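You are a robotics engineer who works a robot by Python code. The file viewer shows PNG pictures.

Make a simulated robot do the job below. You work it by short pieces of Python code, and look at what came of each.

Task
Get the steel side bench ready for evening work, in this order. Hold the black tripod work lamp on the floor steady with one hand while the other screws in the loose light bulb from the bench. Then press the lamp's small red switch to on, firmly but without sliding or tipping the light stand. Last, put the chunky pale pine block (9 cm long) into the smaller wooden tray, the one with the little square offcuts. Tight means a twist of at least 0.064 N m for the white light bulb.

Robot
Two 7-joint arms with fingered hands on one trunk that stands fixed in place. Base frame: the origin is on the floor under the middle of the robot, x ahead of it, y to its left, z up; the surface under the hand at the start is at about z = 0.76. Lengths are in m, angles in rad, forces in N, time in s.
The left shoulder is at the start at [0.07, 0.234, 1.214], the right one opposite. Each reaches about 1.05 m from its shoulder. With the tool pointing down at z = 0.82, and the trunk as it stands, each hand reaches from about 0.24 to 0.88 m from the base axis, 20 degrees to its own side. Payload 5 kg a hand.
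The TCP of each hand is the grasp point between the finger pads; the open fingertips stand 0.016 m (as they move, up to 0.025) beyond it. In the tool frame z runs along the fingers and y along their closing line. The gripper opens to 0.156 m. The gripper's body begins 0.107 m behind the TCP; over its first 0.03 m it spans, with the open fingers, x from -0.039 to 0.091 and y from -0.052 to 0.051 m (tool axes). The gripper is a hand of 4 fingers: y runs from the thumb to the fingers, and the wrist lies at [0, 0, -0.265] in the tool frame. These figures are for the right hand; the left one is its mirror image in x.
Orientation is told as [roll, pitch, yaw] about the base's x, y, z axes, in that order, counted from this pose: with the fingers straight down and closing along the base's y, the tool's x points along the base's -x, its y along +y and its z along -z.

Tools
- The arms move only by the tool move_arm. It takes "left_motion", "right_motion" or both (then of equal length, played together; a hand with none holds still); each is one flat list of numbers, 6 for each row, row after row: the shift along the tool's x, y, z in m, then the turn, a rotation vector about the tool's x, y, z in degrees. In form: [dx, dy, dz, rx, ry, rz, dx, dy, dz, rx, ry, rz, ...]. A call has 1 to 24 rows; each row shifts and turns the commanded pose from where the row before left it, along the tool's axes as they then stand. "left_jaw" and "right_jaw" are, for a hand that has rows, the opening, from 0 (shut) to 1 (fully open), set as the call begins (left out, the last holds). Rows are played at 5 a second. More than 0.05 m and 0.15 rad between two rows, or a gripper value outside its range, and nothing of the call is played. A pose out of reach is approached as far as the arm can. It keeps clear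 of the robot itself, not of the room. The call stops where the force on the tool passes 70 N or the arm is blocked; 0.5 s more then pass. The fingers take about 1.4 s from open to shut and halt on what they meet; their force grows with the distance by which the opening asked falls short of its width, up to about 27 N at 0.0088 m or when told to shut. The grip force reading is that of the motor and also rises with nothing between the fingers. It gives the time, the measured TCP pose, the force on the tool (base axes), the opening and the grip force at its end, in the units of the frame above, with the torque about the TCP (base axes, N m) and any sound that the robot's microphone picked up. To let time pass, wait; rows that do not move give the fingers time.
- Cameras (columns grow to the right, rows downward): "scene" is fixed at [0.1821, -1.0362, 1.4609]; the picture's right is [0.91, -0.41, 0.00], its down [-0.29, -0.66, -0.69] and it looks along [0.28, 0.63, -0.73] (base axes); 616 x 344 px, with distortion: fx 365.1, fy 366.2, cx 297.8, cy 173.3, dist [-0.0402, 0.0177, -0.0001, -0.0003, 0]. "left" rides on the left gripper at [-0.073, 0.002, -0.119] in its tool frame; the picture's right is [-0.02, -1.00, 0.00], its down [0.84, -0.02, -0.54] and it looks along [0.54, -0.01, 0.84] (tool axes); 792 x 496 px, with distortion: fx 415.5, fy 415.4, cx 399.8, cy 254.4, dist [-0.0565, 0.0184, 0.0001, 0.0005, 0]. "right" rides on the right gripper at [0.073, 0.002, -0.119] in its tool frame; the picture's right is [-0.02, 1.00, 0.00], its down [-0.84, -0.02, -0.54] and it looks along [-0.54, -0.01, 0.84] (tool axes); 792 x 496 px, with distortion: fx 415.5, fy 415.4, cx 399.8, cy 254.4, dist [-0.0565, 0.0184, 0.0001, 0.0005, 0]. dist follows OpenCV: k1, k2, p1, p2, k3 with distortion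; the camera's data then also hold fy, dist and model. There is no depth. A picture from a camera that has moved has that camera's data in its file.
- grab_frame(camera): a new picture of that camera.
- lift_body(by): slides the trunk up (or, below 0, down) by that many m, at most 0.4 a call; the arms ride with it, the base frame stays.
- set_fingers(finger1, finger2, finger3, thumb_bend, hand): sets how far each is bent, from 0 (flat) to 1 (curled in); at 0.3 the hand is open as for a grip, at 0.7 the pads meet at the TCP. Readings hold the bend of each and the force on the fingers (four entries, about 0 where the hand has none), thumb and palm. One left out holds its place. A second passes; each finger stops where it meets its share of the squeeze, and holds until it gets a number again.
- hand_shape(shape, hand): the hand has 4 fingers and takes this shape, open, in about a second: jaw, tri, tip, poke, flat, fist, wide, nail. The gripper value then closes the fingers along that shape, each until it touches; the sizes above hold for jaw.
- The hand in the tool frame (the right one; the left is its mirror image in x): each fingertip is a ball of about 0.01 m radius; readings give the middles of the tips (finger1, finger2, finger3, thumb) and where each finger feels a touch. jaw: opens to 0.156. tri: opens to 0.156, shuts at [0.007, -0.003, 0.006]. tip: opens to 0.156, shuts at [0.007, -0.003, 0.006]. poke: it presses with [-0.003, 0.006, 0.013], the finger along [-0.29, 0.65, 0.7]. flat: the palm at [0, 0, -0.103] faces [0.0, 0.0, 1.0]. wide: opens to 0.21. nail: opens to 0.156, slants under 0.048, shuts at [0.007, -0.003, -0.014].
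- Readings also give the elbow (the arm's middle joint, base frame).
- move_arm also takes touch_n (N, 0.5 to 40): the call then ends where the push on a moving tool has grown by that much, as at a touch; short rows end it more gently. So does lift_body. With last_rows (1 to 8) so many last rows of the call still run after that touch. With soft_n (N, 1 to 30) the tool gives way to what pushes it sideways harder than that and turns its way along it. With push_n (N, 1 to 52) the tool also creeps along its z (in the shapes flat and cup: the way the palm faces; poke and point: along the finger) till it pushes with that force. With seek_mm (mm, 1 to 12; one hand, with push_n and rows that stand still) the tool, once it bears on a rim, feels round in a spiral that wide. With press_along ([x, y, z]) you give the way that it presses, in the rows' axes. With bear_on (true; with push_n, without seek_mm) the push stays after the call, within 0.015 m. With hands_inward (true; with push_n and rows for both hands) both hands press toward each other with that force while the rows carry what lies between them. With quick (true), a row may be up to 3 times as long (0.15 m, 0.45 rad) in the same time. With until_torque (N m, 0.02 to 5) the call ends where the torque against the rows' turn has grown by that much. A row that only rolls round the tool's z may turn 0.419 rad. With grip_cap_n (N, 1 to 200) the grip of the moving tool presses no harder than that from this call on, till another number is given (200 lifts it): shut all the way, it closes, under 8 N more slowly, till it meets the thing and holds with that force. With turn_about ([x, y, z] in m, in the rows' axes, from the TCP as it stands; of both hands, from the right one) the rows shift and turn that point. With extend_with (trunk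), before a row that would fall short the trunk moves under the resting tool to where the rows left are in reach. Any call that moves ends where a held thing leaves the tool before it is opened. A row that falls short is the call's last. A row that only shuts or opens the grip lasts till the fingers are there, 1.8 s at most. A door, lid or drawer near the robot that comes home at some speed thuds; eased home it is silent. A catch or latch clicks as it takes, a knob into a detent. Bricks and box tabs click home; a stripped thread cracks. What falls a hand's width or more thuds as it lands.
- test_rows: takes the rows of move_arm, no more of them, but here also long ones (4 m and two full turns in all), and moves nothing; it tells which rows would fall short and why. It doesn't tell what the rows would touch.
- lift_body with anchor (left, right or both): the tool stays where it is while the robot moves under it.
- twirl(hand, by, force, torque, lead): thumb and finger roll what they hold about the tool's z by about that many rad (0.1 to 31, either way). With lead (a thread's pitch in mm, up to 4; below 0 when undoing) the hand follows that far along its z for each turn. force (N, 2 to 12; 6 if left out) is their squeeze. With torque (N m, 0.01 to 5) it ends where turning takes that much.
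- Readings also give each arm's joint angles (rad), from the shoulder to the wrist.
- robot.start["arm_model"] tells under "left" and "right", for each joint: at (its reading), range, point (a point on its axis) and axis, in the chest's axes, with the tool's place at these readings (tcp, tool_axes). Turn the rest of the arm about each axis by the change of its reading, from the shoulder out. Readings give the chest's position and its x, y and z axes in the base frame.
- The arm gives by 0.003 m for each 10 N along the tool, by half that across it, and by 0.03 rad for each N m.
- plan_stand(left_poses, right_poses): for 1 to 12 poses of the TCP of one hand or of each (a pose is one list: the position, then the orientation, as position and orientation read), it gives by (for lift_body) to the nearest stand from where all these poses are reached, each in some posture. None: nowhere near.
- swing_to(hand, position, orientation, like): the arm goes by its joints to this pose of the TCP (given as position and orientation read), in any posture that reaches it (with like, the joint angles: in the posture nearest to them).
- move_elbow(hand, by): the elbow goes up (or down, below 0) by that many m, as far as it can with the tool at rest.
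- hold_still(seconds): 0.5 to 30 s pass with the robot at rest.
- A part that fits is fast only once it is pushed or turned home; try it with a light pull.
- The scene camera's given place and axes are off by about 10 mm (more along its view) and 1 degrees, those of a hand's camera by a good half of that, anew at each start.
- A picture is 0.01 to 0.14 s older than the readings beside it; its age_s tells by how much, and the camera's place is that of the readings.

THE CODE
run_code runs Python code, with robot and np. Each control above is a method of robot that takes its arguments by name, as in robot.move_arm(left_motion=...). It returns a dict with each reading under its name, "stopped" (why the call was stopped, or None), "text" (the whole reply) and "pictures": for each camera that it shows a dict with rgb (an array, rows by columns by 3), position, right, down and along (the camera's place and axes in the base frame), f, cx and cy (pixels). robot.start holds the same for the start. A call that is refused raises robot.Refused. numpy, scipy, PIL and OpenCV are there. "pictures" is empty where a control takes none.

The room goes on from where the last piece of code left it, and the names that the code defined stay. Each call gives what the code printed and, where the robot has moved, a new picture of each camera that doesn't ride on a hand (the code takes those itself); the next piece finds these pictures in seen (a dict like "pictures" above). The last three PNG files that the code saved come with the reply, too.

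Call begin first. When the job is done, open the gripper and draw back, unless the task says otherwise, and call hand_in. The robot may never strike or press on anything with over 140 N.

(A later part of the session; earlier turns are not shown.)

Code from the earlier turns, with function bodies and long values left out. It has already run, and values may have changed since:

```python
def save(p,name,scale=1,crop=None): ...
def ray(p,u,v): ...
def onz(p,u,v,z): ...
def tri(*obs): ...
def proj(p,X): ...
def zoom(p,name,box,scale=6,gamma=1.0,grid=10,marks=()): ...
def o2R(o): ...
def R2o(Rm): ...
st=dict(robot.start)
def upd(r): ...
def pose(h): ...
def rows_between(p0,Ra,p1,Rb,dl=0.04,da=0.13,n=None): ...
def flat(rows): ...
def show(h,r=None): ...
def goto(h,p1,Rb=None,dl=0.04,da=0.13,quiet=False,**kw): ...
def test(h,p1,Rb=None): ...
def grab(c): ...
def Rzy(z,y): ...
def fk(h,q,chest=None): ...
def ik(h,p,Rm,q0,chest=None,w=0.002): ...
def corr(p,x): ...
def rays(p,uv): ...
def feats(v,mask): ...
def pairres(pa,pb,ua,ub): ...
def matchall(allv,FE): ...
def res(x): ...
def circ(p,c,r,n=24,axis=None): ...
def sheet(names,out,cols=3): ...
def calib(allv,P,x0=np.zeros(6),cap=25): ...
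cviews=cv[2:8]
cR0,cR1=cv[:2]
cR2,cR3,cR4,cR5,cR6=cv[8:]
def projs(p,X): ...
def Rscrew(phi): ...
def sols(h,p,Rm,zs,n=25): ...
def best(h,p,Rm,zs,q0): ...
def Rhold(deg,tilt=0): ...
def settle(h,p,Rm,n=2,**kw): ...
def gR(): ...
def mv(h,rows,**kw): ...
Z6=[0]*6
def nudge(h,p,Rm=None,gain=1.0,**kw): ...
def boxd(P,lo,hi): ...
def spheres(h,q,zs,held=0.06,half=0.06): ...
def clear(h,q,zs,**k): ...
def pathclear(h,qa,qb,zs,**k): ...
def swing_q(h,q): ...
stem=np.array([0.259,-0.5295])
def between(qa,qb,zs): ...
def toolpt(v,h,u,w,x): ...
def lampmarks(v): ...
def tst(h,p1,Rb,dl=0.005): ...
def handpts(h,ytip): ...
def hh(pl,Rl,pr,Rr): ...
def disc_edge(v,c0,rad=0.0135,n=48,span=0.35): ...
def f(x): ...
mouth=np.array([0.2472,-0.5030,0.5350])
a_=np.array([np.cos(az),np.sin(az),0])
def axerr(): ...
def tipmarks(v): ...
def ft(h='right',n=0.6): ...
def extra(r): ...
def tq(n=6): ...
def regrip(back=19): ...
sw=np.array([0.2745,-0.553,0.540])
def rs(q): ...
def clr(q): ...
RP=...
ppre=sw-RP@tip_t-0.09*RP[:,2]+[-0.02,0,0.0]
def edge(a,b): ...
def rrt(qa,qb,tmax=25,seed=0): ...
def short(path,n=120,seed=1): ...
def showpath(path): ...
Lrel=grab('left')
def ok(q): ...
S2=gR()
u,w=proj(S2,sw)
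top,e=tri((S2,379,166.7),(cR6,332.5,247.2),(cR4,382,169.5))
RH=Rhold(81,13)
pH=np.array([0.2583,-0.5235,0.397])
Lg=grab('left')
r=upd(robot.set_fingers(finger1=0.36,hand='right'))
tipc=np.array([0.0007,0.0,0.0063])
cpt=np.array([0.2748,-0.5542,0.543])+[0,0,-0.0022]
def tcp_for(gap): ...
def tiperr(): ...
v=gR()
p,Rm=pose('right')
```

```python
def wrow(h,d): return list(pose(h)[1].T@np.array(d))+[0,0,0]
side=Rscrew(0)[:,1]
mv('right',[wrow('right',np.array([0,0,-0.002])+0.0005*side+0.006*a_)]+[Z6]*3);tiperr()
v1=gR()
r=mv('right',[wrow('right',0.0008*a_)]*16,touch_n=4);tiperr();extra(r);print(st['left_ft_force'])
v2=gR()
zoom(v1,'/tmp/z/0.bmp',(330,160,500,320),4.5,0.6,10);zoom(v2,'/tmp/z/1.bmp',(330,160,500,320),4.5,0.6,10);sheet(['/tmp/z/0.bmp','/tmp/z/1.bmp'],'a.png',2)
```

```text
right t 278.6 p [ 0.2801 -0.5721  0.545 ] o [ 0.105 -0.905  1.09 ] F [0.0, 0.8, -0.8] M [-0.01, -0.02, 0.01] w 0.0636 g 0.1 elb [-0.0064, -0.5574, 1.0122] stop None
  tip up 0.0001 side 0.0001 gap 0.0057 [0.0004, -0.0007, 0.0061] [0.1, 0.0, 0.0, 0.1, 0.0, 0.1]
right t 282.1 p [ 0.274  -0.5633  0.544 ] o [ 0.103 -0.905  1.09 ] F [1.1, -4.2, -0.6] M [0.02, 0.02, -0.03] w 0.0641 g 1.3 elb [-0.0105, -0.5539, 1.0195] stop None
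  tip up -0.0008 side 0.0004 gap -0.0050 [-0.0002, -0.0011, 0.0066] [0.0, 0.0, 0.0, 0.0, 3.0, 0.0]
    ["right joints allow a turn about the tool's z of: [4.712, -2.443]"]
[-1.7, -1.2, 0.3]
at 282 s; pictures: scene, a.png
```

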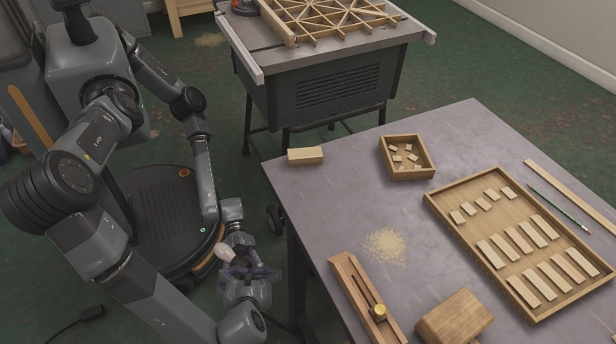

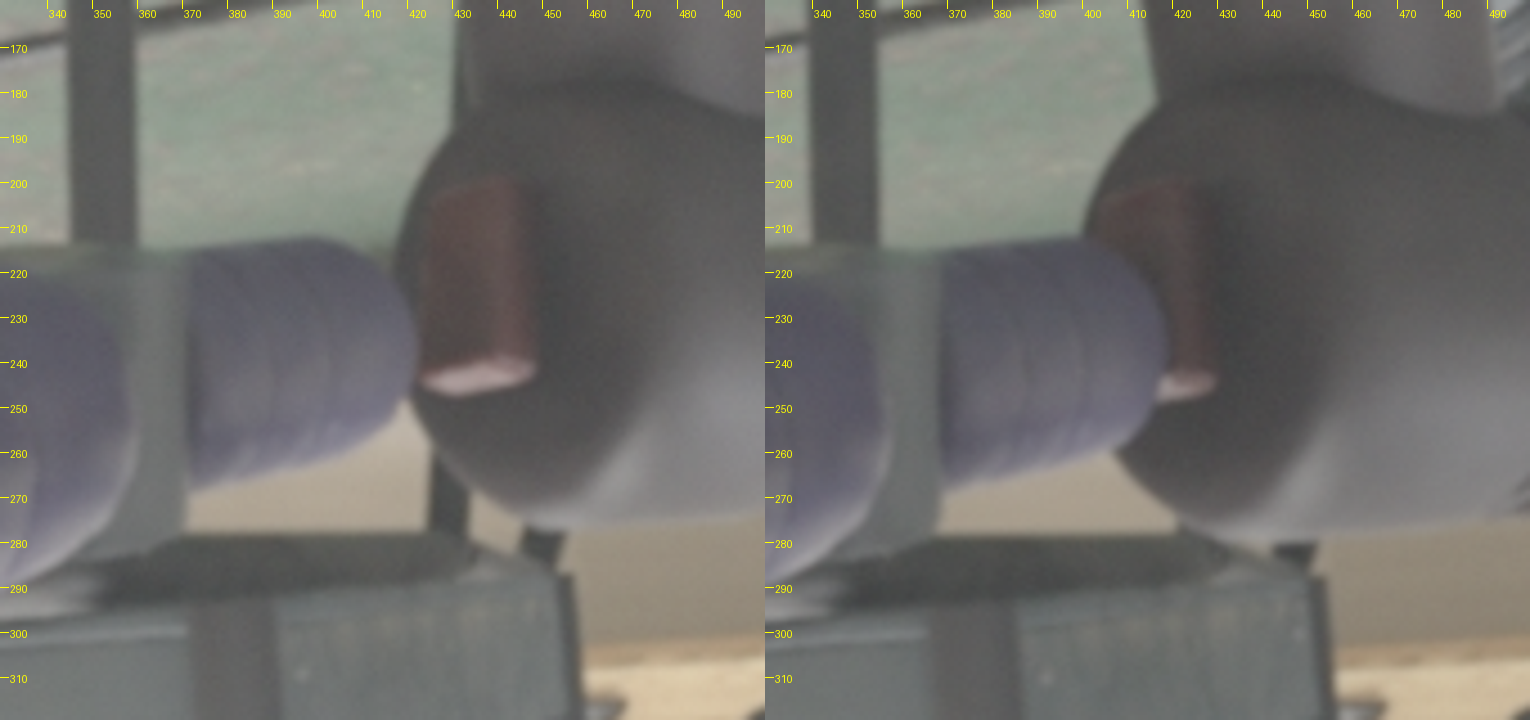

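```python
ims=[]
def bright(v): return np.round(np.asarray(v['rgb']).reshape(-1,3).mean(0),1)
for k in range(5):
    r=mv('right',[wrow('right',0.0006*a_)]*2+[Z6]*3);tiperr();extra(r)
    F=np.array(st['right_mean force'])@a_;print('  push',round(-F,1),'left',st['left_mean force'],st['left_moment'],st['left_position'])
    v=gR();ims.append(v)
    if 'click' in r['text'] or -F>9 or (k and -F<Fp-0.3): break
    Fp=-F
ns=[]
for i,v in enumerate(ims):
    n=f'/tmp/z/{i}.bmp';ns.append(n);zoom(v,n,(360,170,480,290),4.3,0.6,10)
sheet(ns,'a.png')
zoom(ims[-1],'b.png',(0,0,792,496),1.5,0.8,50)
```

```text
right t 283.5 p [ 0.2723 -0.5607  0.5438] o [ 0.103 -0.905  1.09 ] F [0.7, -2.3, 1.8] M [0.01, -0.05, -0.05] w 0.0641 g 1.7 elb [-0.0081, -0.554, 1.0221] stop None
  tip up -0.0010 side 0.0006 gap -0.0081 [-0.0002, -0.0011, 0.0066] [0.0, 0.1, 0.0, 0.0, 3.3, 0.1]
    ["right joints allow a turn about the tool's z of: [4.712, -2.443]", 'heard: click']
  push 2.7 left [-0.7, -1.21, 0.98] [0.15, -0.07, -0.02] [0.2574, -0.5239, 0.3962]
at 284 s; pictures: scene, a.png, b.png
```

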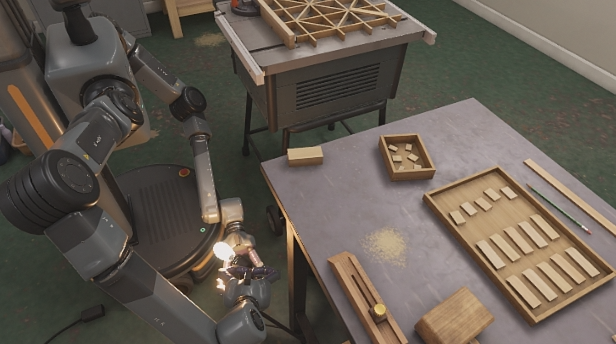

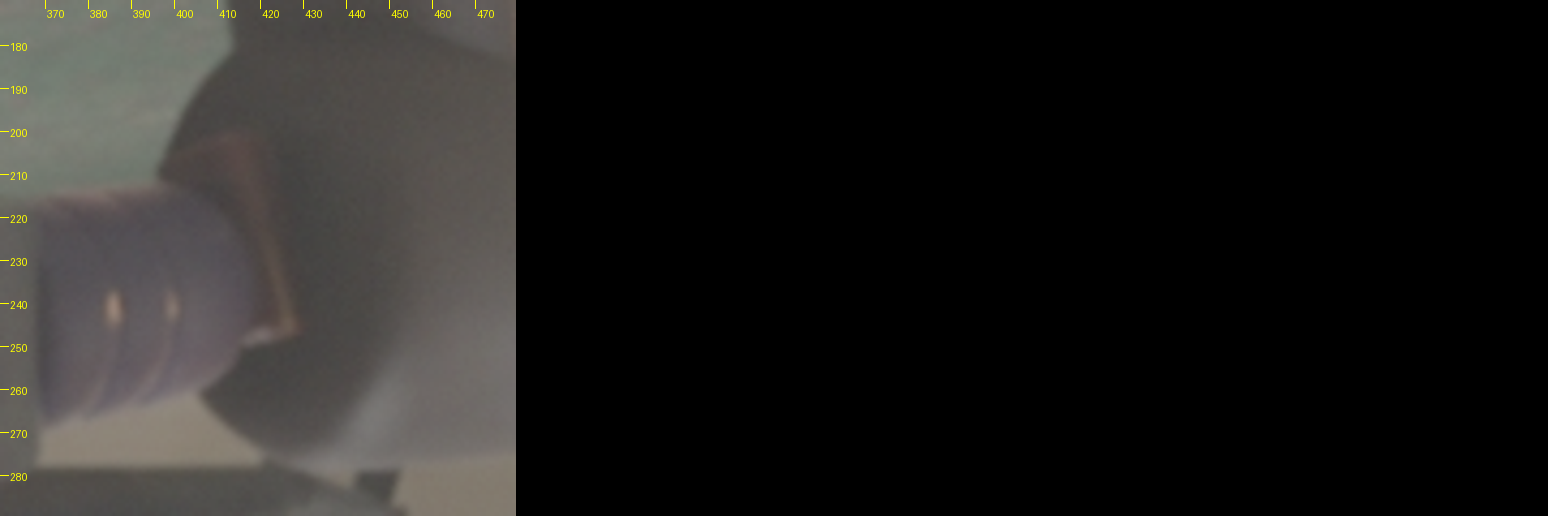

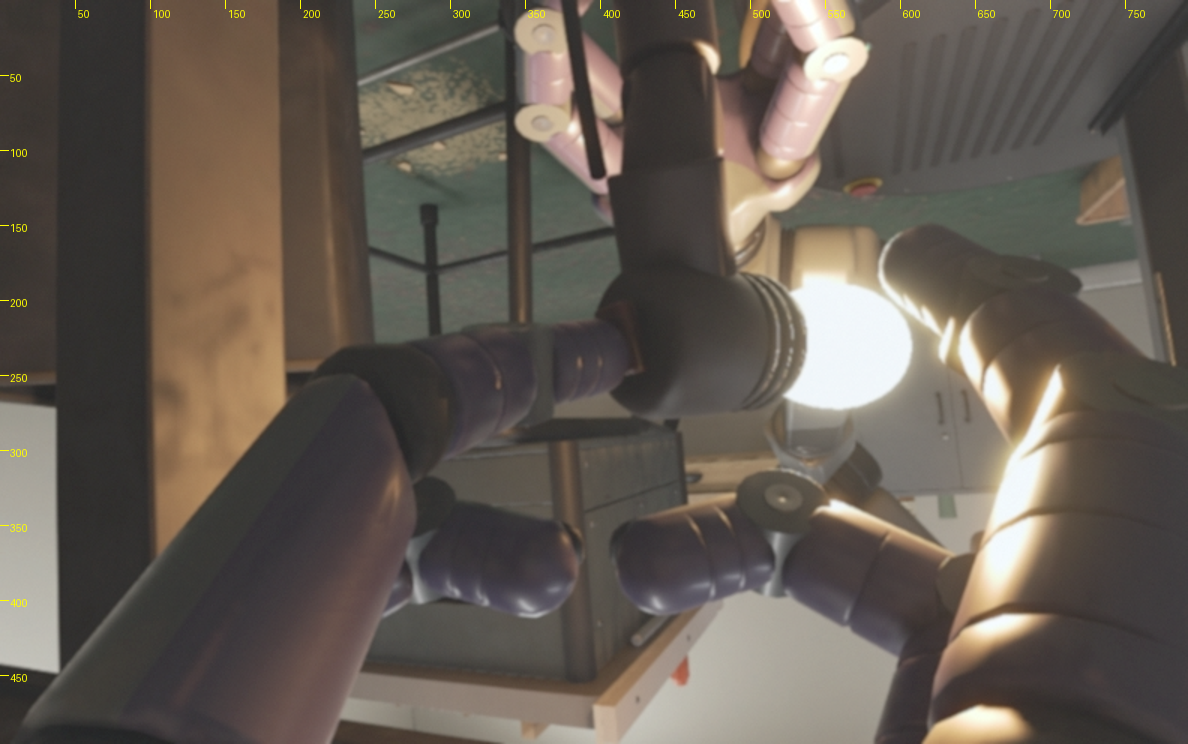

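```python
mv('right',[wrow('right',-0.002*a_)]*6+[wrow('right',-0.008*a_)]*3+[Z6]);tiperr()
v=gR()
goto('right',ppre,RP,dl=0.015)
print(st['left_ft_force'])
mv('left',[Z6]*3,left_jaw=0.0,grip_cap_n=5)
mv('left',[Z6]*6,left_jaw=0.42);print(st['left_finger forces'])
mv('left',[[0,0,-0.01,0,0,0]]*6,touch_n=3)
goto('left',[0.285,-0.36,0.41],Rhold(83,6),dl=0.02,da=0.04)
goto('left',[0.275,-0.22,0.42],Rhold(86,5),dl=0.02,da=0.04)
upd(robot.hold_still(seconds=0.5));S3=gR()
zoom(v,'a.png',(330,120,600,320),4,0.6,10)
zoom(S3,'b.png',(0,0,792,496),1.5,0.7,50,[proj(S3,top)]+[proj(S3,np.r_[stem,z]) for z in (0.46,0.48)])
```

```text
right t 285.6 p [ 0.2905 -0.5926  0.5439] o [ 0.103 -0.907  1.09 ] F [-0.5, 0.3, -0.2] M [-0.05, 0.03, 0.01] w 0.0636 g 0.0 elb [0.0025, -0.5607, 1.0001] stop None
  tip up -0.0007 side 0.0016 gap 0.0280 [0.0003, 0.0004, 0.0058] [0.1, 0.1, 0.0, 0.0, 0.0, 0.0]
right t 287.4 p [ 0.2337 -0.6319  0.6004] o [ 0.114 -0.904  1.078] F [0.0, -0.5, 0.3] M [0.05, 0.03, 0.01] w 0.0636 g 0.1 elb [-0.0158, -0.547, 1.0364] stop None
[0.6, -1.9, 1.7]
left t 288.5 p [ 0.2576 -0.5236  0.3962] o [0.004 1.344 1.423] F [-0.2, -0.8, -0.2] M [0.07, 0.0, -0.01] w 0.0265 g 5.9 elb [0.276, 0.1239, 0.6338] stop None
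left t 290.8 p [ 0.2576 -0.5236  0.3962] o [0.004 1.344 1.426] F [-0.2, 0.3, 1.3] M [-0.03, 0.03, -0.03] w 0.0646 g 0.0 elb [0.276, 0.1239, 0.6338] stop None
[0.0, 0.1, 0.0, 0.0, 0.0, 0.0]
left t 293.6 p [ 0.2645 -0.4661  0.4111] o [0.004 1.345 1.423] F [0.7, 0.7, 0.3] M [0.0, 0.02, 0.0] w 0.0646 g 0.1 elb [0.281, 0.1944, 0.6211] stop None
left t 295.3 p [ 0.2877 -0.3584  0.4083] o [0.073 1.464 1.52 ] F [-0.2, -0.1, 1.1] M [0.0, -0.01, 0.0] w 0.0651 g 0.1 elb [0.2957, 0.2879, 0.6378] stop None
left t 297.1 p [ 0.2755 -0.2215  0.4206] o [-0.041  1.483  1.463] F [-0.2, 0.1, 0.5] M [-0.04, -0.01, 0.01] w 0.0651 g 0.2 elb [0.2643, 0.4141, 0.6686] stop None
at 298 s; pictures: scene, a.png, b.png
```

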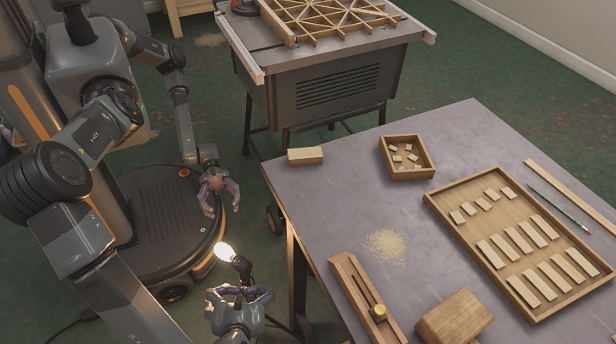

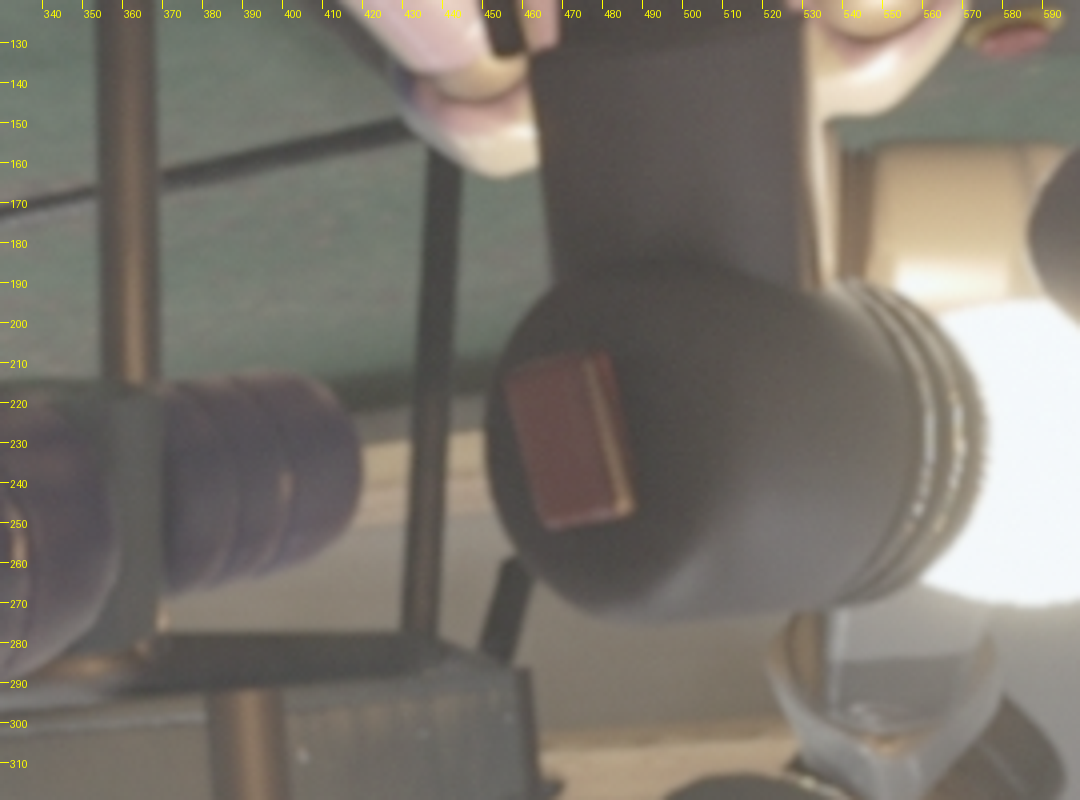

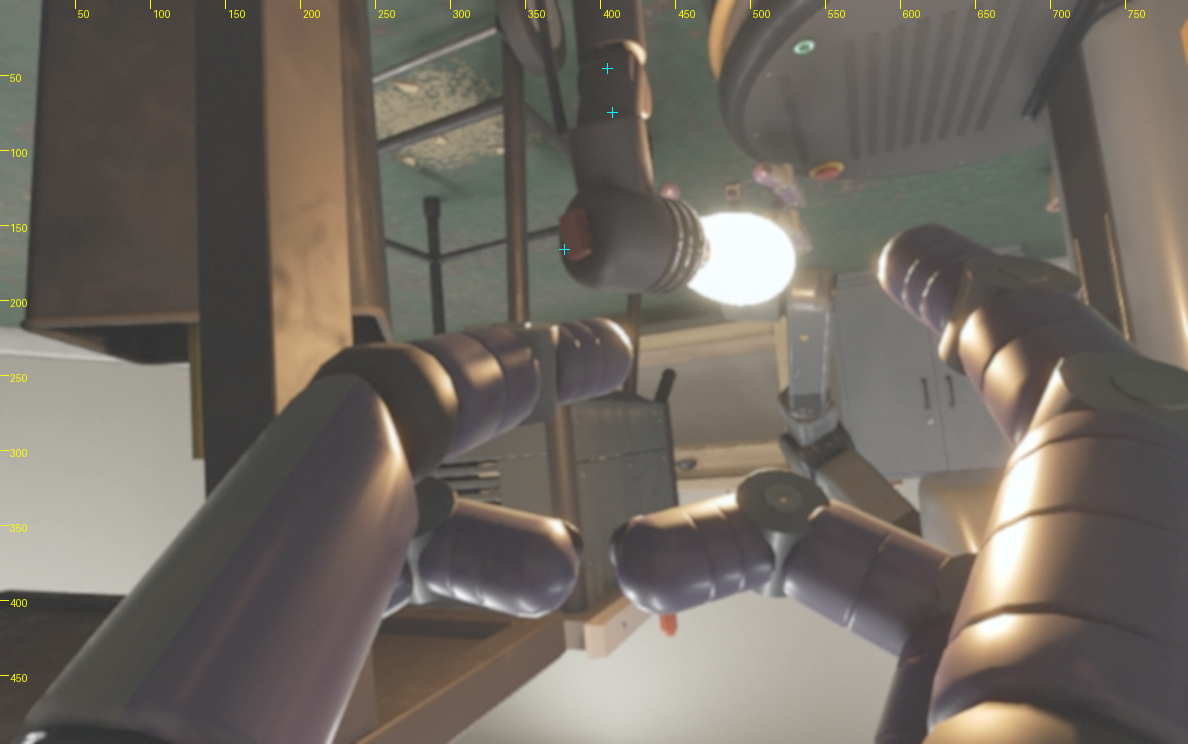

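```python
print([{k:round(float(v),2) for k,v in clear('left',np.array(st['left_joint angles']),z,held=0.01).items()} for z in (1.23,1.1,1.0)])
r=upd(robot.lift_body(by=0.33));print(st['chest position'],r['stopped'])
r=upd(robot.hand_shape(shape='jaw',hand='right'));print(st['right_fingertips'])
B=[tri((cviews[5],*a),(cviews[4],*b),(cviews[3],*c)) for a,b,c in zip([(501,45),(560,49),(540,182),(485,179)],[(322,89),(362,45),(444,144),(405,178)],[(491,155),(541,168),(494,266),(450,255)])]
for x in B: print(x)
B=np.array([x[0] for x in B]);print(B.mean(0),[np.linalg.norm(B[i]-B[(i+1)%4]) for i in range(4)])
T=[tri((cviews[5],*a),(cviews[3],*b),(cR0,*(np.array(c)/1.5))) for a,b,c in zip([(363,372),(526,382),(502,479),(355,470)],[(317,373),(448,399),(415,455),(299,435)],[(560,396),(738,444),(686,540),(524,505)])]
for x in T: print(x)
T=np.array([x[0] for x in T]);print(T.mean(0),[np.linalg.norm(T[i]-T[(i+1)%4]) for i in range(4)])
```

```text
[{'bench': 0.15, 'bin': 0.2, 'saw': 0.09, 'lamp': 0.3, 'col': 0.21, 'chest': 0.12}, {'bench': 0.17, 'bin': 0.15, 'saw': 0.09, 'lamp': 0.25, 'col': 0.21, 'chest': 0.12}, {'bench': 0.22, 'bin': 0.15, 'saw': 0.09, 'lamp': 0.25, 'col': 0.21, 'chest': 0.12}]
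[0.0004, 0.0004, 1.2281] None
[[0.0212, 0.0885, 0.0058], [-0.0227, 0.0817, 0.0069], [-0.0216, -0.081, 0.007], [0.02, -0.0826, 0.0097]]
(array([ 0.4463, -0.4322,  0.79  ]), [0.0006, 0.0007, 0.0009])
(array([ 0.4568, -0.3936,  0.7889]), [0.0005, 0.0012, 0.0013])
(array([ 0.5415, -0.4197,  0.7916]), [0.0005, 0.0014, 0.0015])
(array([ 0.531 , -0.4577,  0.7903]), [0.0001, 0.0007, 0.0006])
[ 0.4939 -0.4258  0.7902] [np.float64(0.04003126620684184), np.float64(0.0886962599145668), np.float64(0.039433192654289156), np.float64(0.08851114224379893)]
(array([ 0.6624, -0.5826,  0.7974]), [0.0017, 0.0007, 0.0017])
(array([ 0.7066, -0.4522,  0.7963]), [0.0009, 0.0001, 0.0008])
(array([ 0.806 , -0.4864,  0.7983]), [0.0002, 0.0002, 0.0003])
(array([ 0.7646, -0.6168,  0.7974]), [0.0007, 0.0005, 0.0006])
[ 0.7349 -0.5345  0.7974] [np.float64(0.13769837831834308), np.float64(0.10506932851388025), np.float64(0.1367660253727385), np.float64(0.10779716236705844)]
at 303 s; pictures: scene
```

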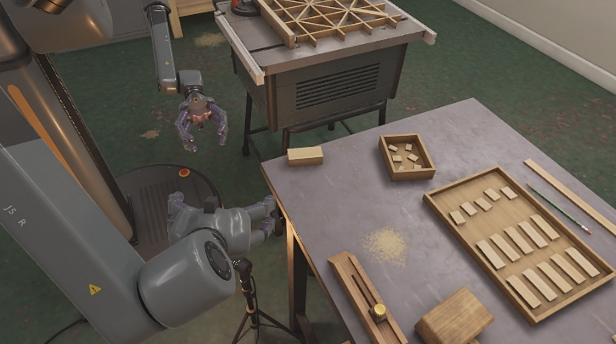

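```python
goto('right',[0.30,-0.62,1.0],o2R([0,0,1.0]),right_jaw=1.0)
print(st['right_joint angles'])
goto('right',[0.55,-0.55,0.97],o2R([0,0,0.2]))
goto('right',[0.70,-0.53,0.90],o2R([0,0.0,-0.318]))
upd(robot.hold_still(seconds=0.6));T1=gR()
goto('right',[0.755,-0.545,0.90],o2R([0,0.35,-0.318]))
upd(robot.hold_still(seconds=0.6));T2=gR();print(st['right_joint angles'])
zoom(T1,'a.png',(230,130,570,400),4,0.9,10,[proj(T1,t) for t in T])
zoom(T2,'b.png',(230,100,570,370),4,0.9,10,[proj(T2,t) for t in T])
```

```text
right t 305.2 p [ 0.3004 -0.6182  0.9998] o [-0.002  0.004  0.996] F [0.6, -0.8, -0.1] M [-0.01, 0.05, -0.01] w 0.1551 g 0.1 elb [-0.0157, -0.4503, 1.4958] stop None
[0.365, 2.562, -1.114, 1.99, -0.75, 0.934, -0.037]
right t 307.6 p [ 0.5509 -0.5505  0.9685] o [0.004 0.003 0.204] F [0.2, 0.2, 0.2] M [0.02, 0.02, 0.0] w 0.1551 g 0.0 elb [0.1802, -0.5021, 1.4344] stop None
right t 309.7 p [ 0.6964 -0.5306  0.903 ] o [-0.001 -0.001 -0.319] F [0.5, -0.3, 0.3] M [-0.01, -0.02, -0.01] w 0.1551 g 0.1 elb [0.3184, -0.4561, 1.3472] stop None
right t 311.0 p [ 0.7119 -0.5357  0.9042] o [ 0.002  0.088 -0.322] F [-0.7, -0.8, -0.3] M [0.0, -0.01, 0.02] w 0.1551 g 0.1 elb [0.3513, -0.433, 1.3181] stop None
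[-1.161, 2.545, 0.023, 0.798, -0.283, 1.223, 1.463]
at 312 s; pictures: scene, a.png, b.png
```

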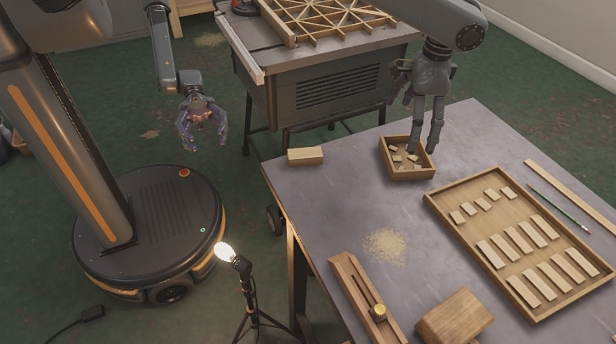

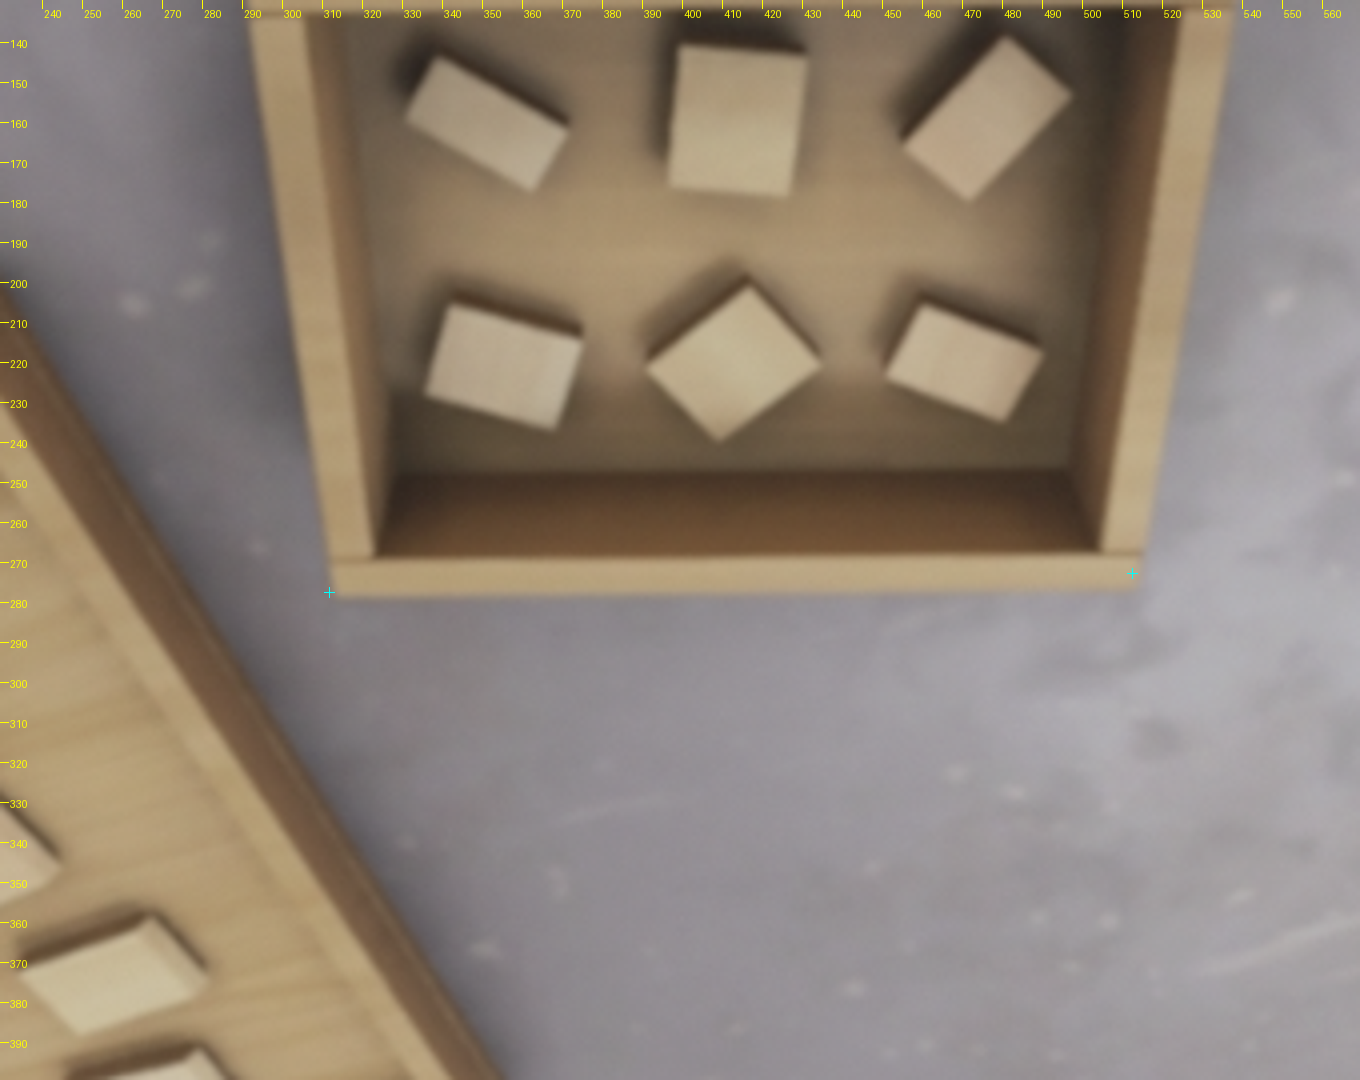

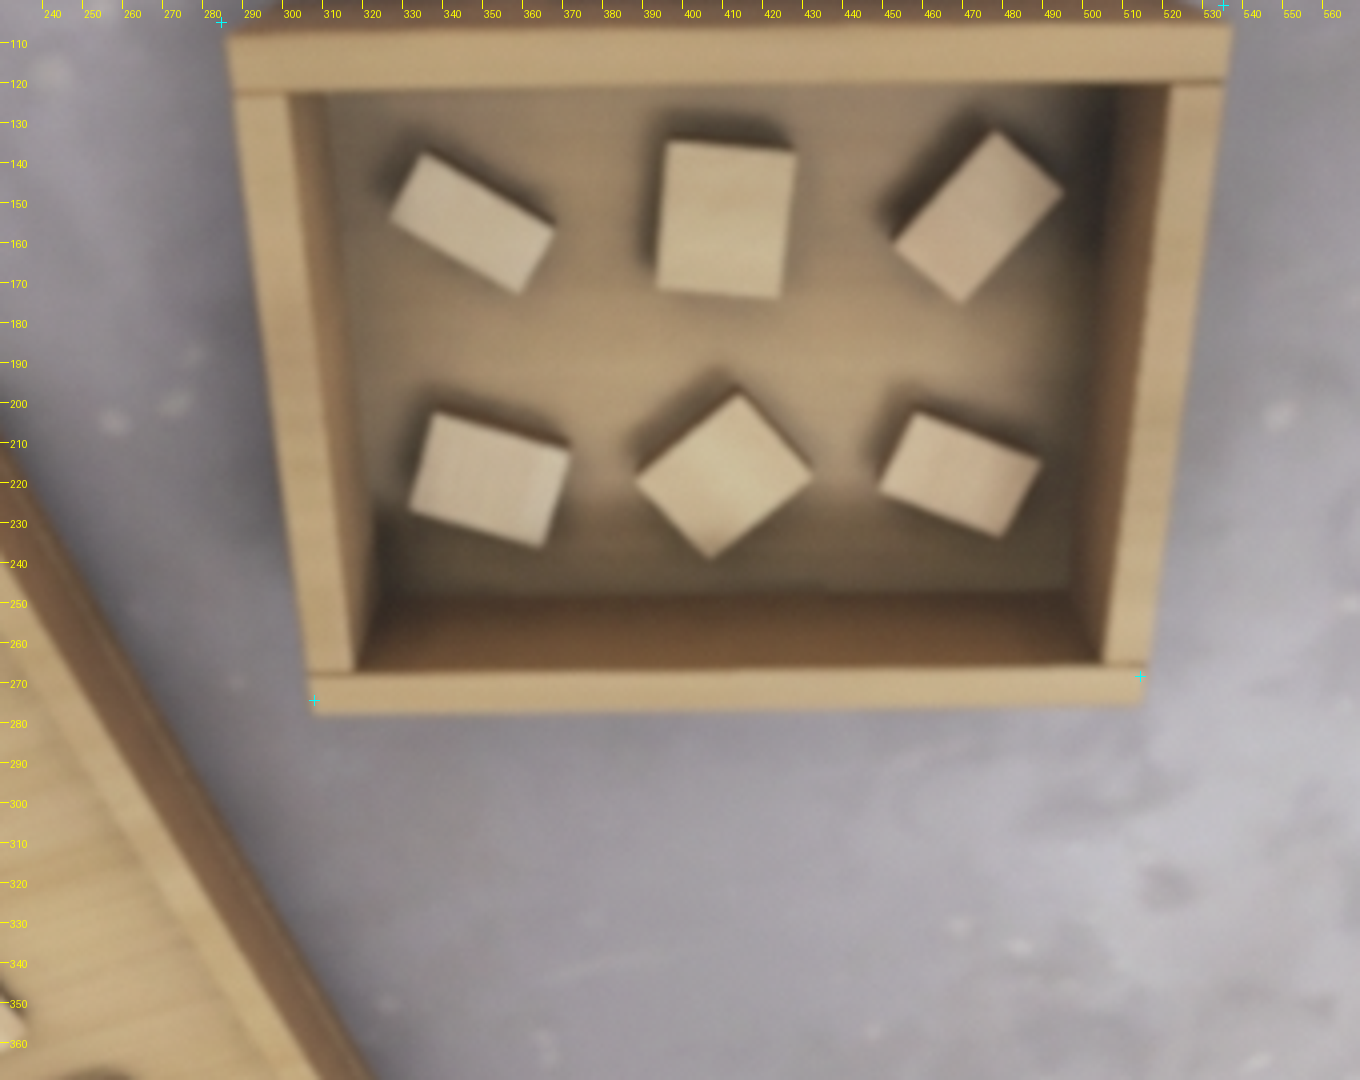

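```python
goto('right',[0.60,-0.50,0.94],o2R([0,0,-0.3]))
offs=[((347.5,155),(586,425)),((411,154.5),(635,437)),((474,153.5),(683,450)),((352,219),(571,465)),((410.5,218.5),(618,477)),((469.5,218),(664,488))]
for a,b in offs: print(tri((T2,*a),(cR0,*(np.array(b)/1.5))))
Ti=np.array([onz(T2,*uv,0.7975) for uv in [(301.5,122.5),(522,120),(505,265.5),(318,267.5)]]);print(Ti,Ti.mean(0),[np.linalg.norm(Ti[i]-Ti[(i+1)%4]) for i in range(4)],np.degrees(np.arctan2(*(Ti[1]-Ti[0]+Ti[2]-Ti[3])[[1,0]])))
zs=st['chest position'][2]
for z1 in (1.228,1.15):
  for yaw in (np.radians(71.8),np.radians(71.8-180)):
    q,e,m,el=best('right',np.array([0.735,-0.5345,0.80]),o2R([0,0,yaw]),z1,[0.8,0.8,-1.0,0.8,-1.2,1.3,0.5]);print(z1,yaw,q,e,m,el)
print(st['right_joint angles'])
```

```text
right t 313.5 p [ 0.6002 -0.5004  0.9415] o [-0.001  0.004 -0.3  ] F [-0.5, -0.1, -0.1] M [0.01, 0.01, 0.01] w 0.1551 g 0.1 elb [0.2288, -0.4902, 1.4124] stop None
(array([ 0.7046, -0.5658,  0.7727]), [0.0001, 0.0001])
(array([ 0.7184, -0.5278,  0.7712]), [0.0, 0.0])
(array([ 0.7306, -0.4898,  0.7735]), [0.0, 0.0])
(array([ 0.7469, -0.58  ,  0.7704]), [0.0008, 0.0008])
(array([ 0.7601, -0.5419,  0.7709]), [0.0007, 0.0007])
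(array([ 0.774 , -0.5035,  0.7699]), [0.0006, 0.0006])
[[ 0.674  -0.578   0.7975]
 [ 0.714  -0.4616  0.7975]
 [ 0.8021 -0.4918  0.7975]
 [ 0.7619 -0.6083  0.7975]] [ 0.738  -0.5349  0.7975] [np.float64(0.12301960885827916), np.float64(0.09309436644276707), np.float64(0.12323778075329425), np.float64(0.09297989310679948)] 71.00069542516371
1.228 1.2531464029319286 [ 1.4177  0.8012 -1.8463  0.5645 -1.2961  1.2767  0.0548] 1.3943733930137377e-09 0.5295472794761594 [ 0.3325 -0.4638  1.1786]
1.228 -1.8884462506578645 [ 1.4179  0.8006 -1.8474  0.5634 -1.2949  1.2766  3.1958] 1.4193793350917192e-09 0.528474945534899 [ 0.3327 -0.4636  1.1786]
1.15 1.2531464029319286 [ 1.3525  0.8723 -1.3571  0.6737 -1.6933  1.49    0.109 ] 1.0500110164109884e-07 0.5171443026795064 [ 0.3159 -0.4818  1.1027]
1.15 -1.8884462506578645 [ 1.4253  0.8769 -1.5346  0.6715 -1.5691  1.4509  3.252 ] 5.8210421295141757e-08 0.5562280169838627 [ 0.3173 -0.4825  1.1151]
[-0.583, 2.321, -0.073, 1.471, -0.738, 1.011, 1.726]
at 314 s; pictures: scene
```

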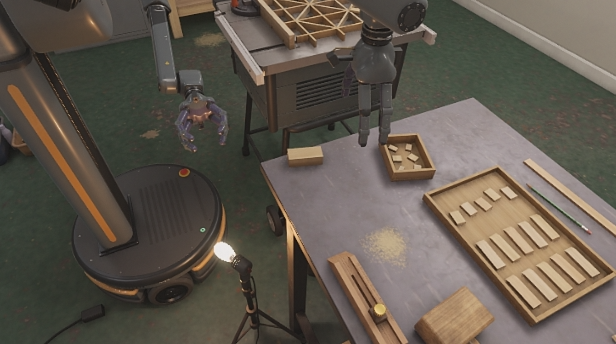

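```python
bc=B.mean(0);byaw=np.arctan2(*(B[2]-B[1]+B[3]-B[0])[[1,0]]);print(bc,byaw)
Rb=o2R([0,0,byaw])
goto('right',[bc[0],bc[1],0.90],Rb,right_jaw=0.42)
r=upd(robot.move_elbow(hand='right',by=-0.15));show('right');print(st['right_joint angles'])
goto('right',[bc[0],bc[1],0.83],Rb,dl=0.02)
nudge('right',[bc[0],bc[1],0.825],Rb,0.8)
v=gR();zoom(v,'a.png',(200,40,600,380),3,0.9,20,[proj(v,b) for b in B]+[proj(v,bc)])
```

```text
[ 0.4939 -0.4258  0.7902] -0.29611582479818416
right t 315.5 p [ 0.4955 -0.421   0.8991] o [ 0.001  0.003 -0.291] F [0.0, 0.4, 0.1] M [0.01, -0.02, -0.01] w 0.0678 g 2.5 elb [0.1814, -0.4921, 1.4429] stop None
right t 317.5 p [ 0.4954 -0.4209  0.8994] o [ 0.001  0.001 -0.291] F [-0.3, 1.3, -0.3] M [-0.01, -0.03, 0.02] w 0.0654 g 0.0 elb [0.1213, -0.578, 1.2871] stop None
[-0.284, 1.777, 0.023, 1.864, -1.452, 1.26, 2.169]
right t 318.7 p [ 0.4924 -0.4282  0.8276] o [-0.005 -0.004 -0.3  ] F [-0.1, -0.4, -0.6] M [0.05, -0.03, 0.03] w 0.0654 g 0.1 elb [0.1464, -0.5747, 1.2884] stop None
right t 319.5 p [ 0.4955 -0.4265  0.8258] o [-0.002  0.003 -0.29 ] F [-0.1, -1.0, -0.2] M [0.03, 0.03, 0.02] w 0.0654 g 0.1 elb [0.1521, -0.5691, 1.295] stop None
at 320 s; pictures: scene, a.png
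```

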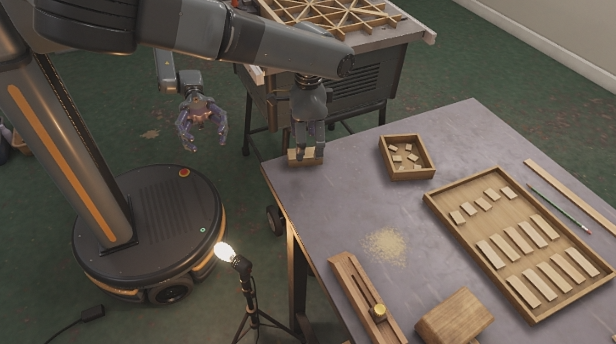

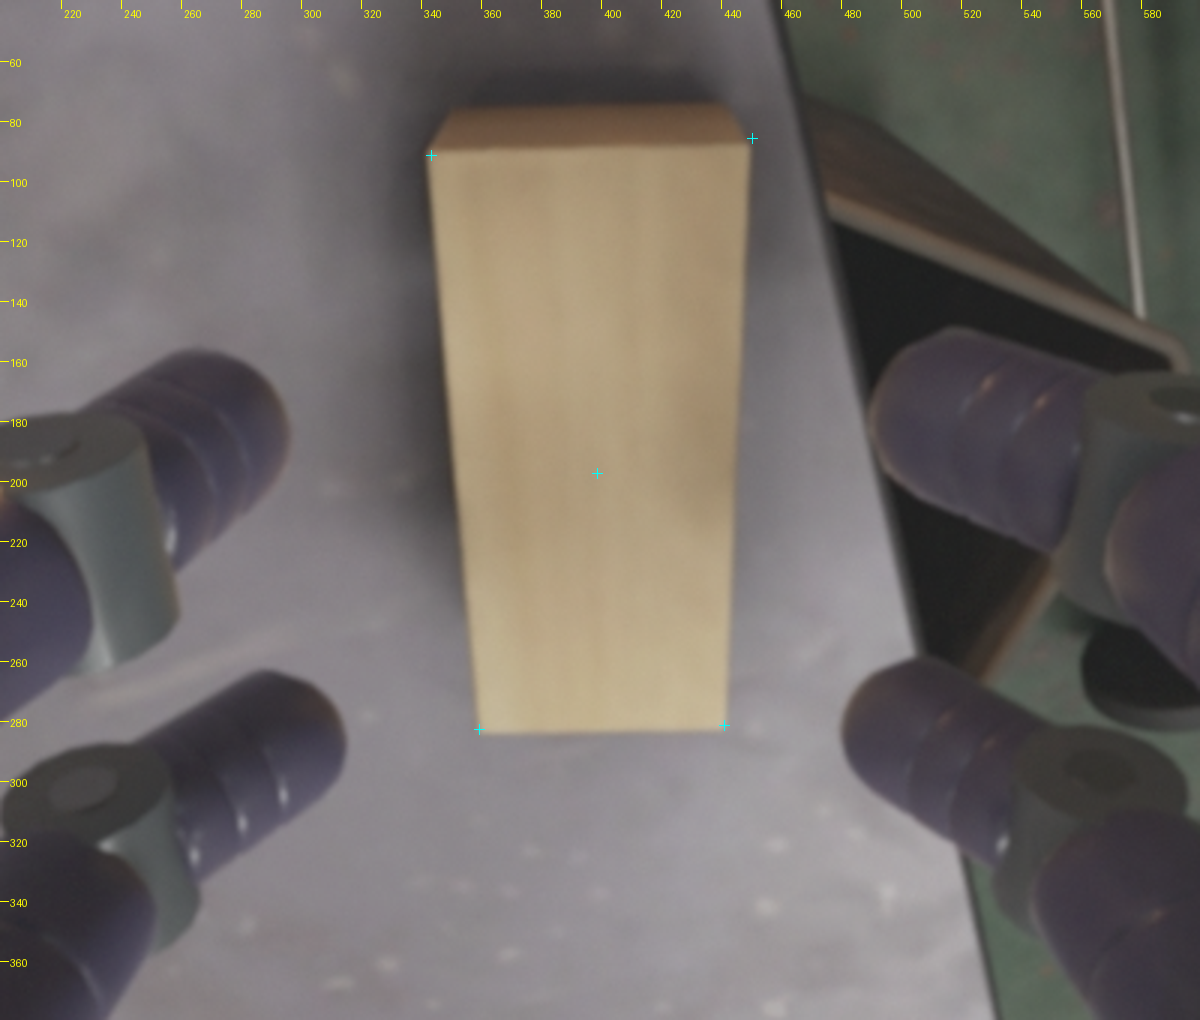

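```python
nudge('right',[bc[0]+0.0005,bc[1]+0.0003,0.7885],Rb,touch_n=3)
mv('right',[Z6]*5,right_jaw=0.0,grip_cap_n=10);print(st['right_finger forces'],st.get('right_touch'))
pg,Rg=pose('right');blk_t=Rg.T@(bc-[0,0,0.015]-pg);print('block centre in tool',blk_t)
mv('right',[[0,0,-0.008,0,0,0]]*3+[[0,0,-0.02,0,0,0]]*3+[Z6]*2);print(st['right_mean force'],st['right_finger forces'])
v=gR();p,Rm=pose('right');Bt=(B-pg)@Rg
zoom(v,'a.png',(200,40,600,400),3,0.9,20,[proj(v,p+Rm@b) for b in Bt])
tc=np.array([0.7375,-0.5348]);Rt=o2R([0,0,np.radians(71.2)])
print(tst('right',np.r_[tc,0.865],Rt,0.03))
```

```text
right t 321.7 p [ 0.4925 -0.4259  0.7884] o [ 0.003 -0.001 -0.299] F [-1.2, 0.6, 0.4] M [0.01, -0.02, 0.02] w 0.0654 g 0.0 elb [0.1726, -0.5638, 1.2956] stop None
right t 324.1 p [ 0.4925 -0.426   0.7882] o [ 0.003 -0.001 -0.299] F [-0.6, -0.7, 0.2] M [-0.02, 0.02, 0.0] w 0.0357 g 9.7 elb [0.1726, -0.5638, 1.2956] stop None
[9.3, 8.9, 8.9, 0.0, 9.2, 0.1] [[0.0213, 0.0191, 0.0063], [-0.0215, 0.0196, 0.0068], [-0.0217, -0.02, 0.0065], [0.0218, -0.0202, 0.0057]]
block centre in tool [-0.0013  0.0006  0.013 ]
right t 325.9 p [ 0.4935 -0.4251  0.8707] o [ 0.002 -0.001 -0.296] F [0.3, 0.6, -1.1] M [0.0, 0.03, 0.0] w 0.0357 g 9.7 elb [0.1235, -0.5792, 1.2811] stop None
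[-0.34, 0.42, 0.02] [9.2, 8.7, 9.0, 0.0, 9.1, 0.0]
(24, 'right hand would fall short: row 24 (row 24: joint 1, 2 at its end (1 is at the shoulder); short by 0.013 m and 0.07 rad; another posture of the arm reaches the last pose; with extend_with the robot looks for a place from which the rows are in reach)')
at 326 s; pictures: scene, a.png
```

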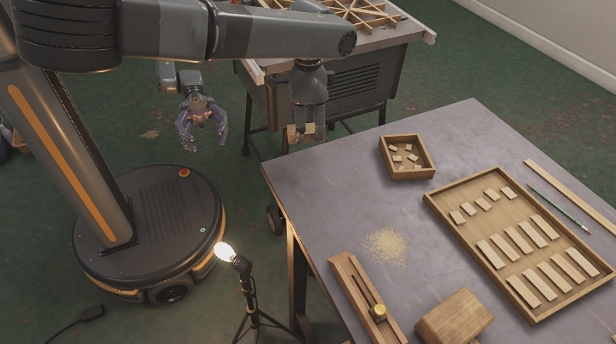

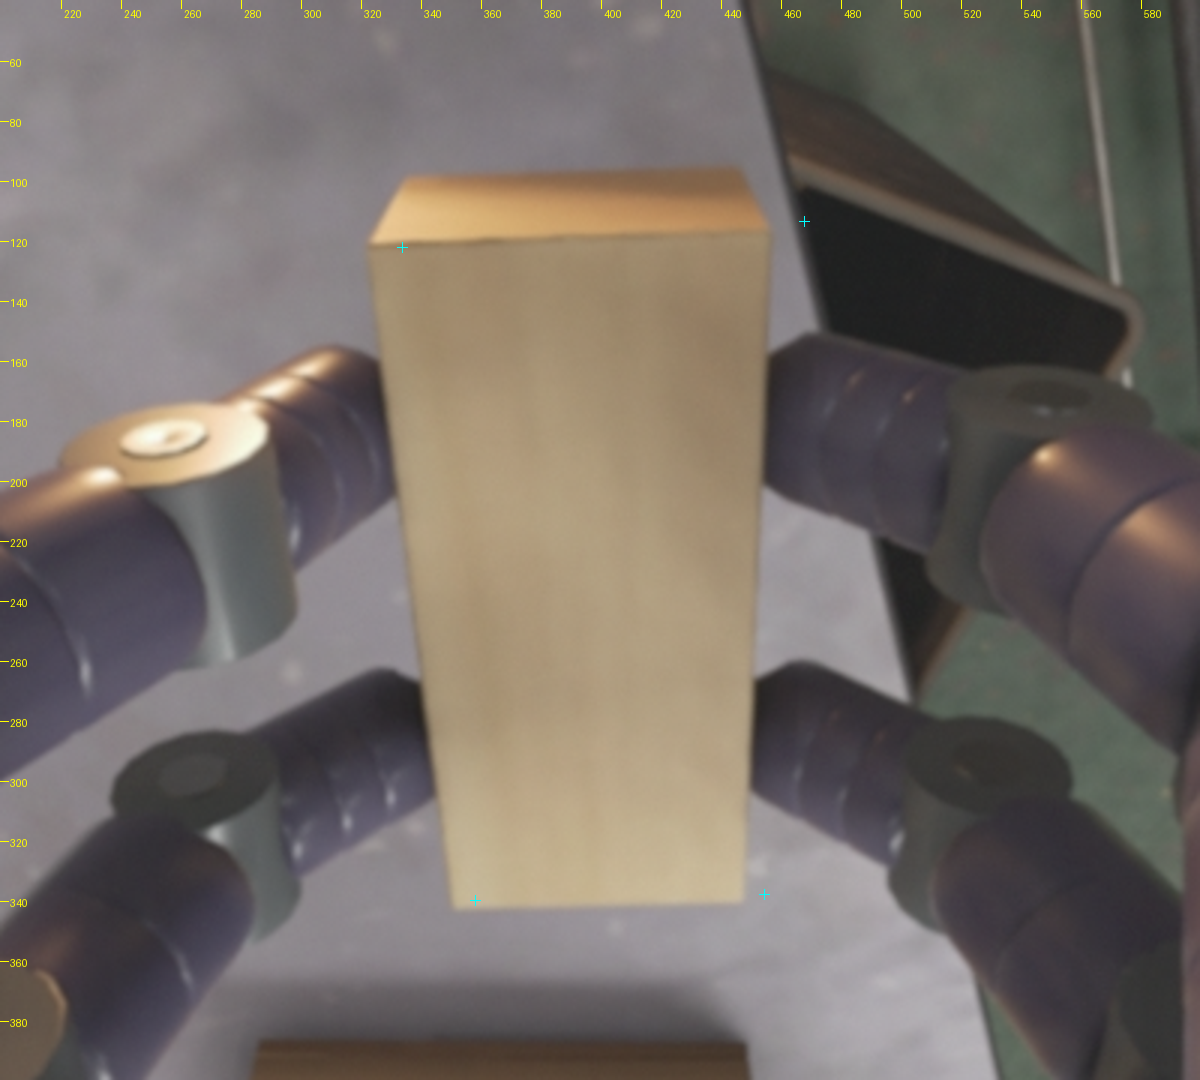

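```python
goto('right',[0.56,-0.50,0.93],o2R([0,0,0.5]),dl=0.025,da=0.1)
zs=st['chest position'][2];q0=np.array(st['right_joint angles']);print(q0)
p,Rm=pose('right')
q2,e,m,el=best('right',np.array([0.66,-0.52,0.90]),Rt,zs,[1.42,0.8,-1.6,0.9,-1.4,1.3,0.1]);print(q2,e,m,el)
q1,e=ik('right',np.array([0.60,-0.51,0.93]),o2R([0,0,0.85]),(q0+q2)/2,[0,0,zs]);print(q1,e)
for qa,qb in((q0,q1),(q1,q2)):
    for t in np.linspace(0,1,5):
        a,b,pts,_=fk('right',qa+(qb-qa)*t);print(np.round(a,3),np.round(b[:,2],2),np.round(pts[3],2))
```

```text
right t 327.9 p [ 0.5591 -0.5013  0.9322] o [ 0.001 -0.003  0.494] F [-0.8, 0.8, -0.8] M [-0.02, -0.03, -0.02] w 0.0357 g 9.8 elb [0.1564, -0.5643, 1.3153] stop None
[-0.524  1.885  0.23   1.562 -1.281  1.269  1.143]
[ 1.6591  1.1493 -1.8651  1.132  -1.4456  1.3933  0.2942] 1.3207517687188776e-10 0.6138228374840782 [ 0.2424 -0.5412  1.2352]
[ 0.9001  1.283  -0.8165  1.4015 -1.7633  1.6418  0.7633] 1.838343290234429e-05
[ 0.559 -0.502  0.933] [ 0.  0. -1.] [ 0.16 -0.56  1.31]
[ 0.534 -0.569  0.94 ] [ 0.02 -0.01 -1.  ] [ 0.11 -0.58  1.28]
[ 0.528 -0.582  0.925] [ 0.01  0.02 -1.  ] [ 0.1  -0.58  1.23]
[ 0.552 -0.556  0.914] [ 0.    0.04 -1.  ] [ 0.13 -0.58  1.19]
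[ 0.6  -0.51  0.93] [ 0.  0. -1.] [ 0.18 -0.56  1.17]
[ 0.6  -0.51  0.93] [ 0.  0. -1.] [ 0.18 -0.56  1.17]
[ 0.617 -0.492  0.911] [-0.01  0.04 -1.  ] [ 0.2  -0.56  1.18]
[ 0.632 -0.486  0.899] [-0.02  0.05 -1.  ] [ 0.22 -0.55  1.19]
[ 0.647 -0.495  0.895] [-0.02  0.04 -1.  ] [ 0.23 -0.55  1.21]
[ 0.66 -0.52  0.9 ] [ 0. -0. -1.] [ 0.24 -0.54  1.24]
at 328 s; pictures: scene
```

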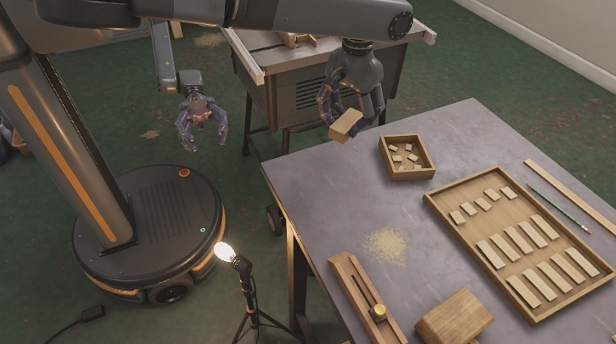

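```python
swing_q('right',q1);swing_q('right',q2)
print(tst('right',np.r_[tc,0.79],Rt,0.01))
goto('right',np.r_[tc,0.86],Rt,dl=0.02)
nudge('right',np.r_[tc,0.84],Rt,0.9)
print(st['right_joint angles'],st['right_finger forces'])
v=gR();p,Rm=pose('right')
zoom(v,'a.png',(200,20,600,420),3,0.9,20,[proj(v,t) for t in Ti]+[proj(v,p+Rm@b) for b in Bt])
```

```text
[ 0.9   1.28 -0.82  1.4  -1.76  1.64  0.76] [ 0.871  1.276 -0.782  1.401 -1.772  1.646  0.761] [ 0.6    -0.5106  0.9298] 10.5 None
[ 1.66  1.15 -1.87  1.13 -1.45  1.39  0.29] [ 1.55   1.161 -1.719  1.134 -1.504  1.408  0.3  ] [ 0.659  -0.5204  0.9035] 9.9 None
(14, 'every row is in reach')
right t 337.4 p [ 0.7359 -0.5363  0.8595] o [0.005 0.004 1.238] F [0.0, -0.5, -1.5] M [-0.01, 0.02, 0.02] w 0.0355 g 10.3 elb [0.3247, -0.4757, 1.2009] stop None
right t 338.4 p [ 0.7387 -0.5343  0.8391] o [-0.002  0.006  1.249] F [0.2, 0.1, -0.8] M [-0.02, 0.01, 0.02] w 0.0355 g 10.4 elb [0.3257, -0.4725, 1.1902] stop None
[1.422, 0.834, -1.695, 0.611, -1.44, 1.354, 0.091] [8.7, 9.0, 9.1, 0.1, 8.7, 0.0]
at 338 s; pictures: scene, a.png
```

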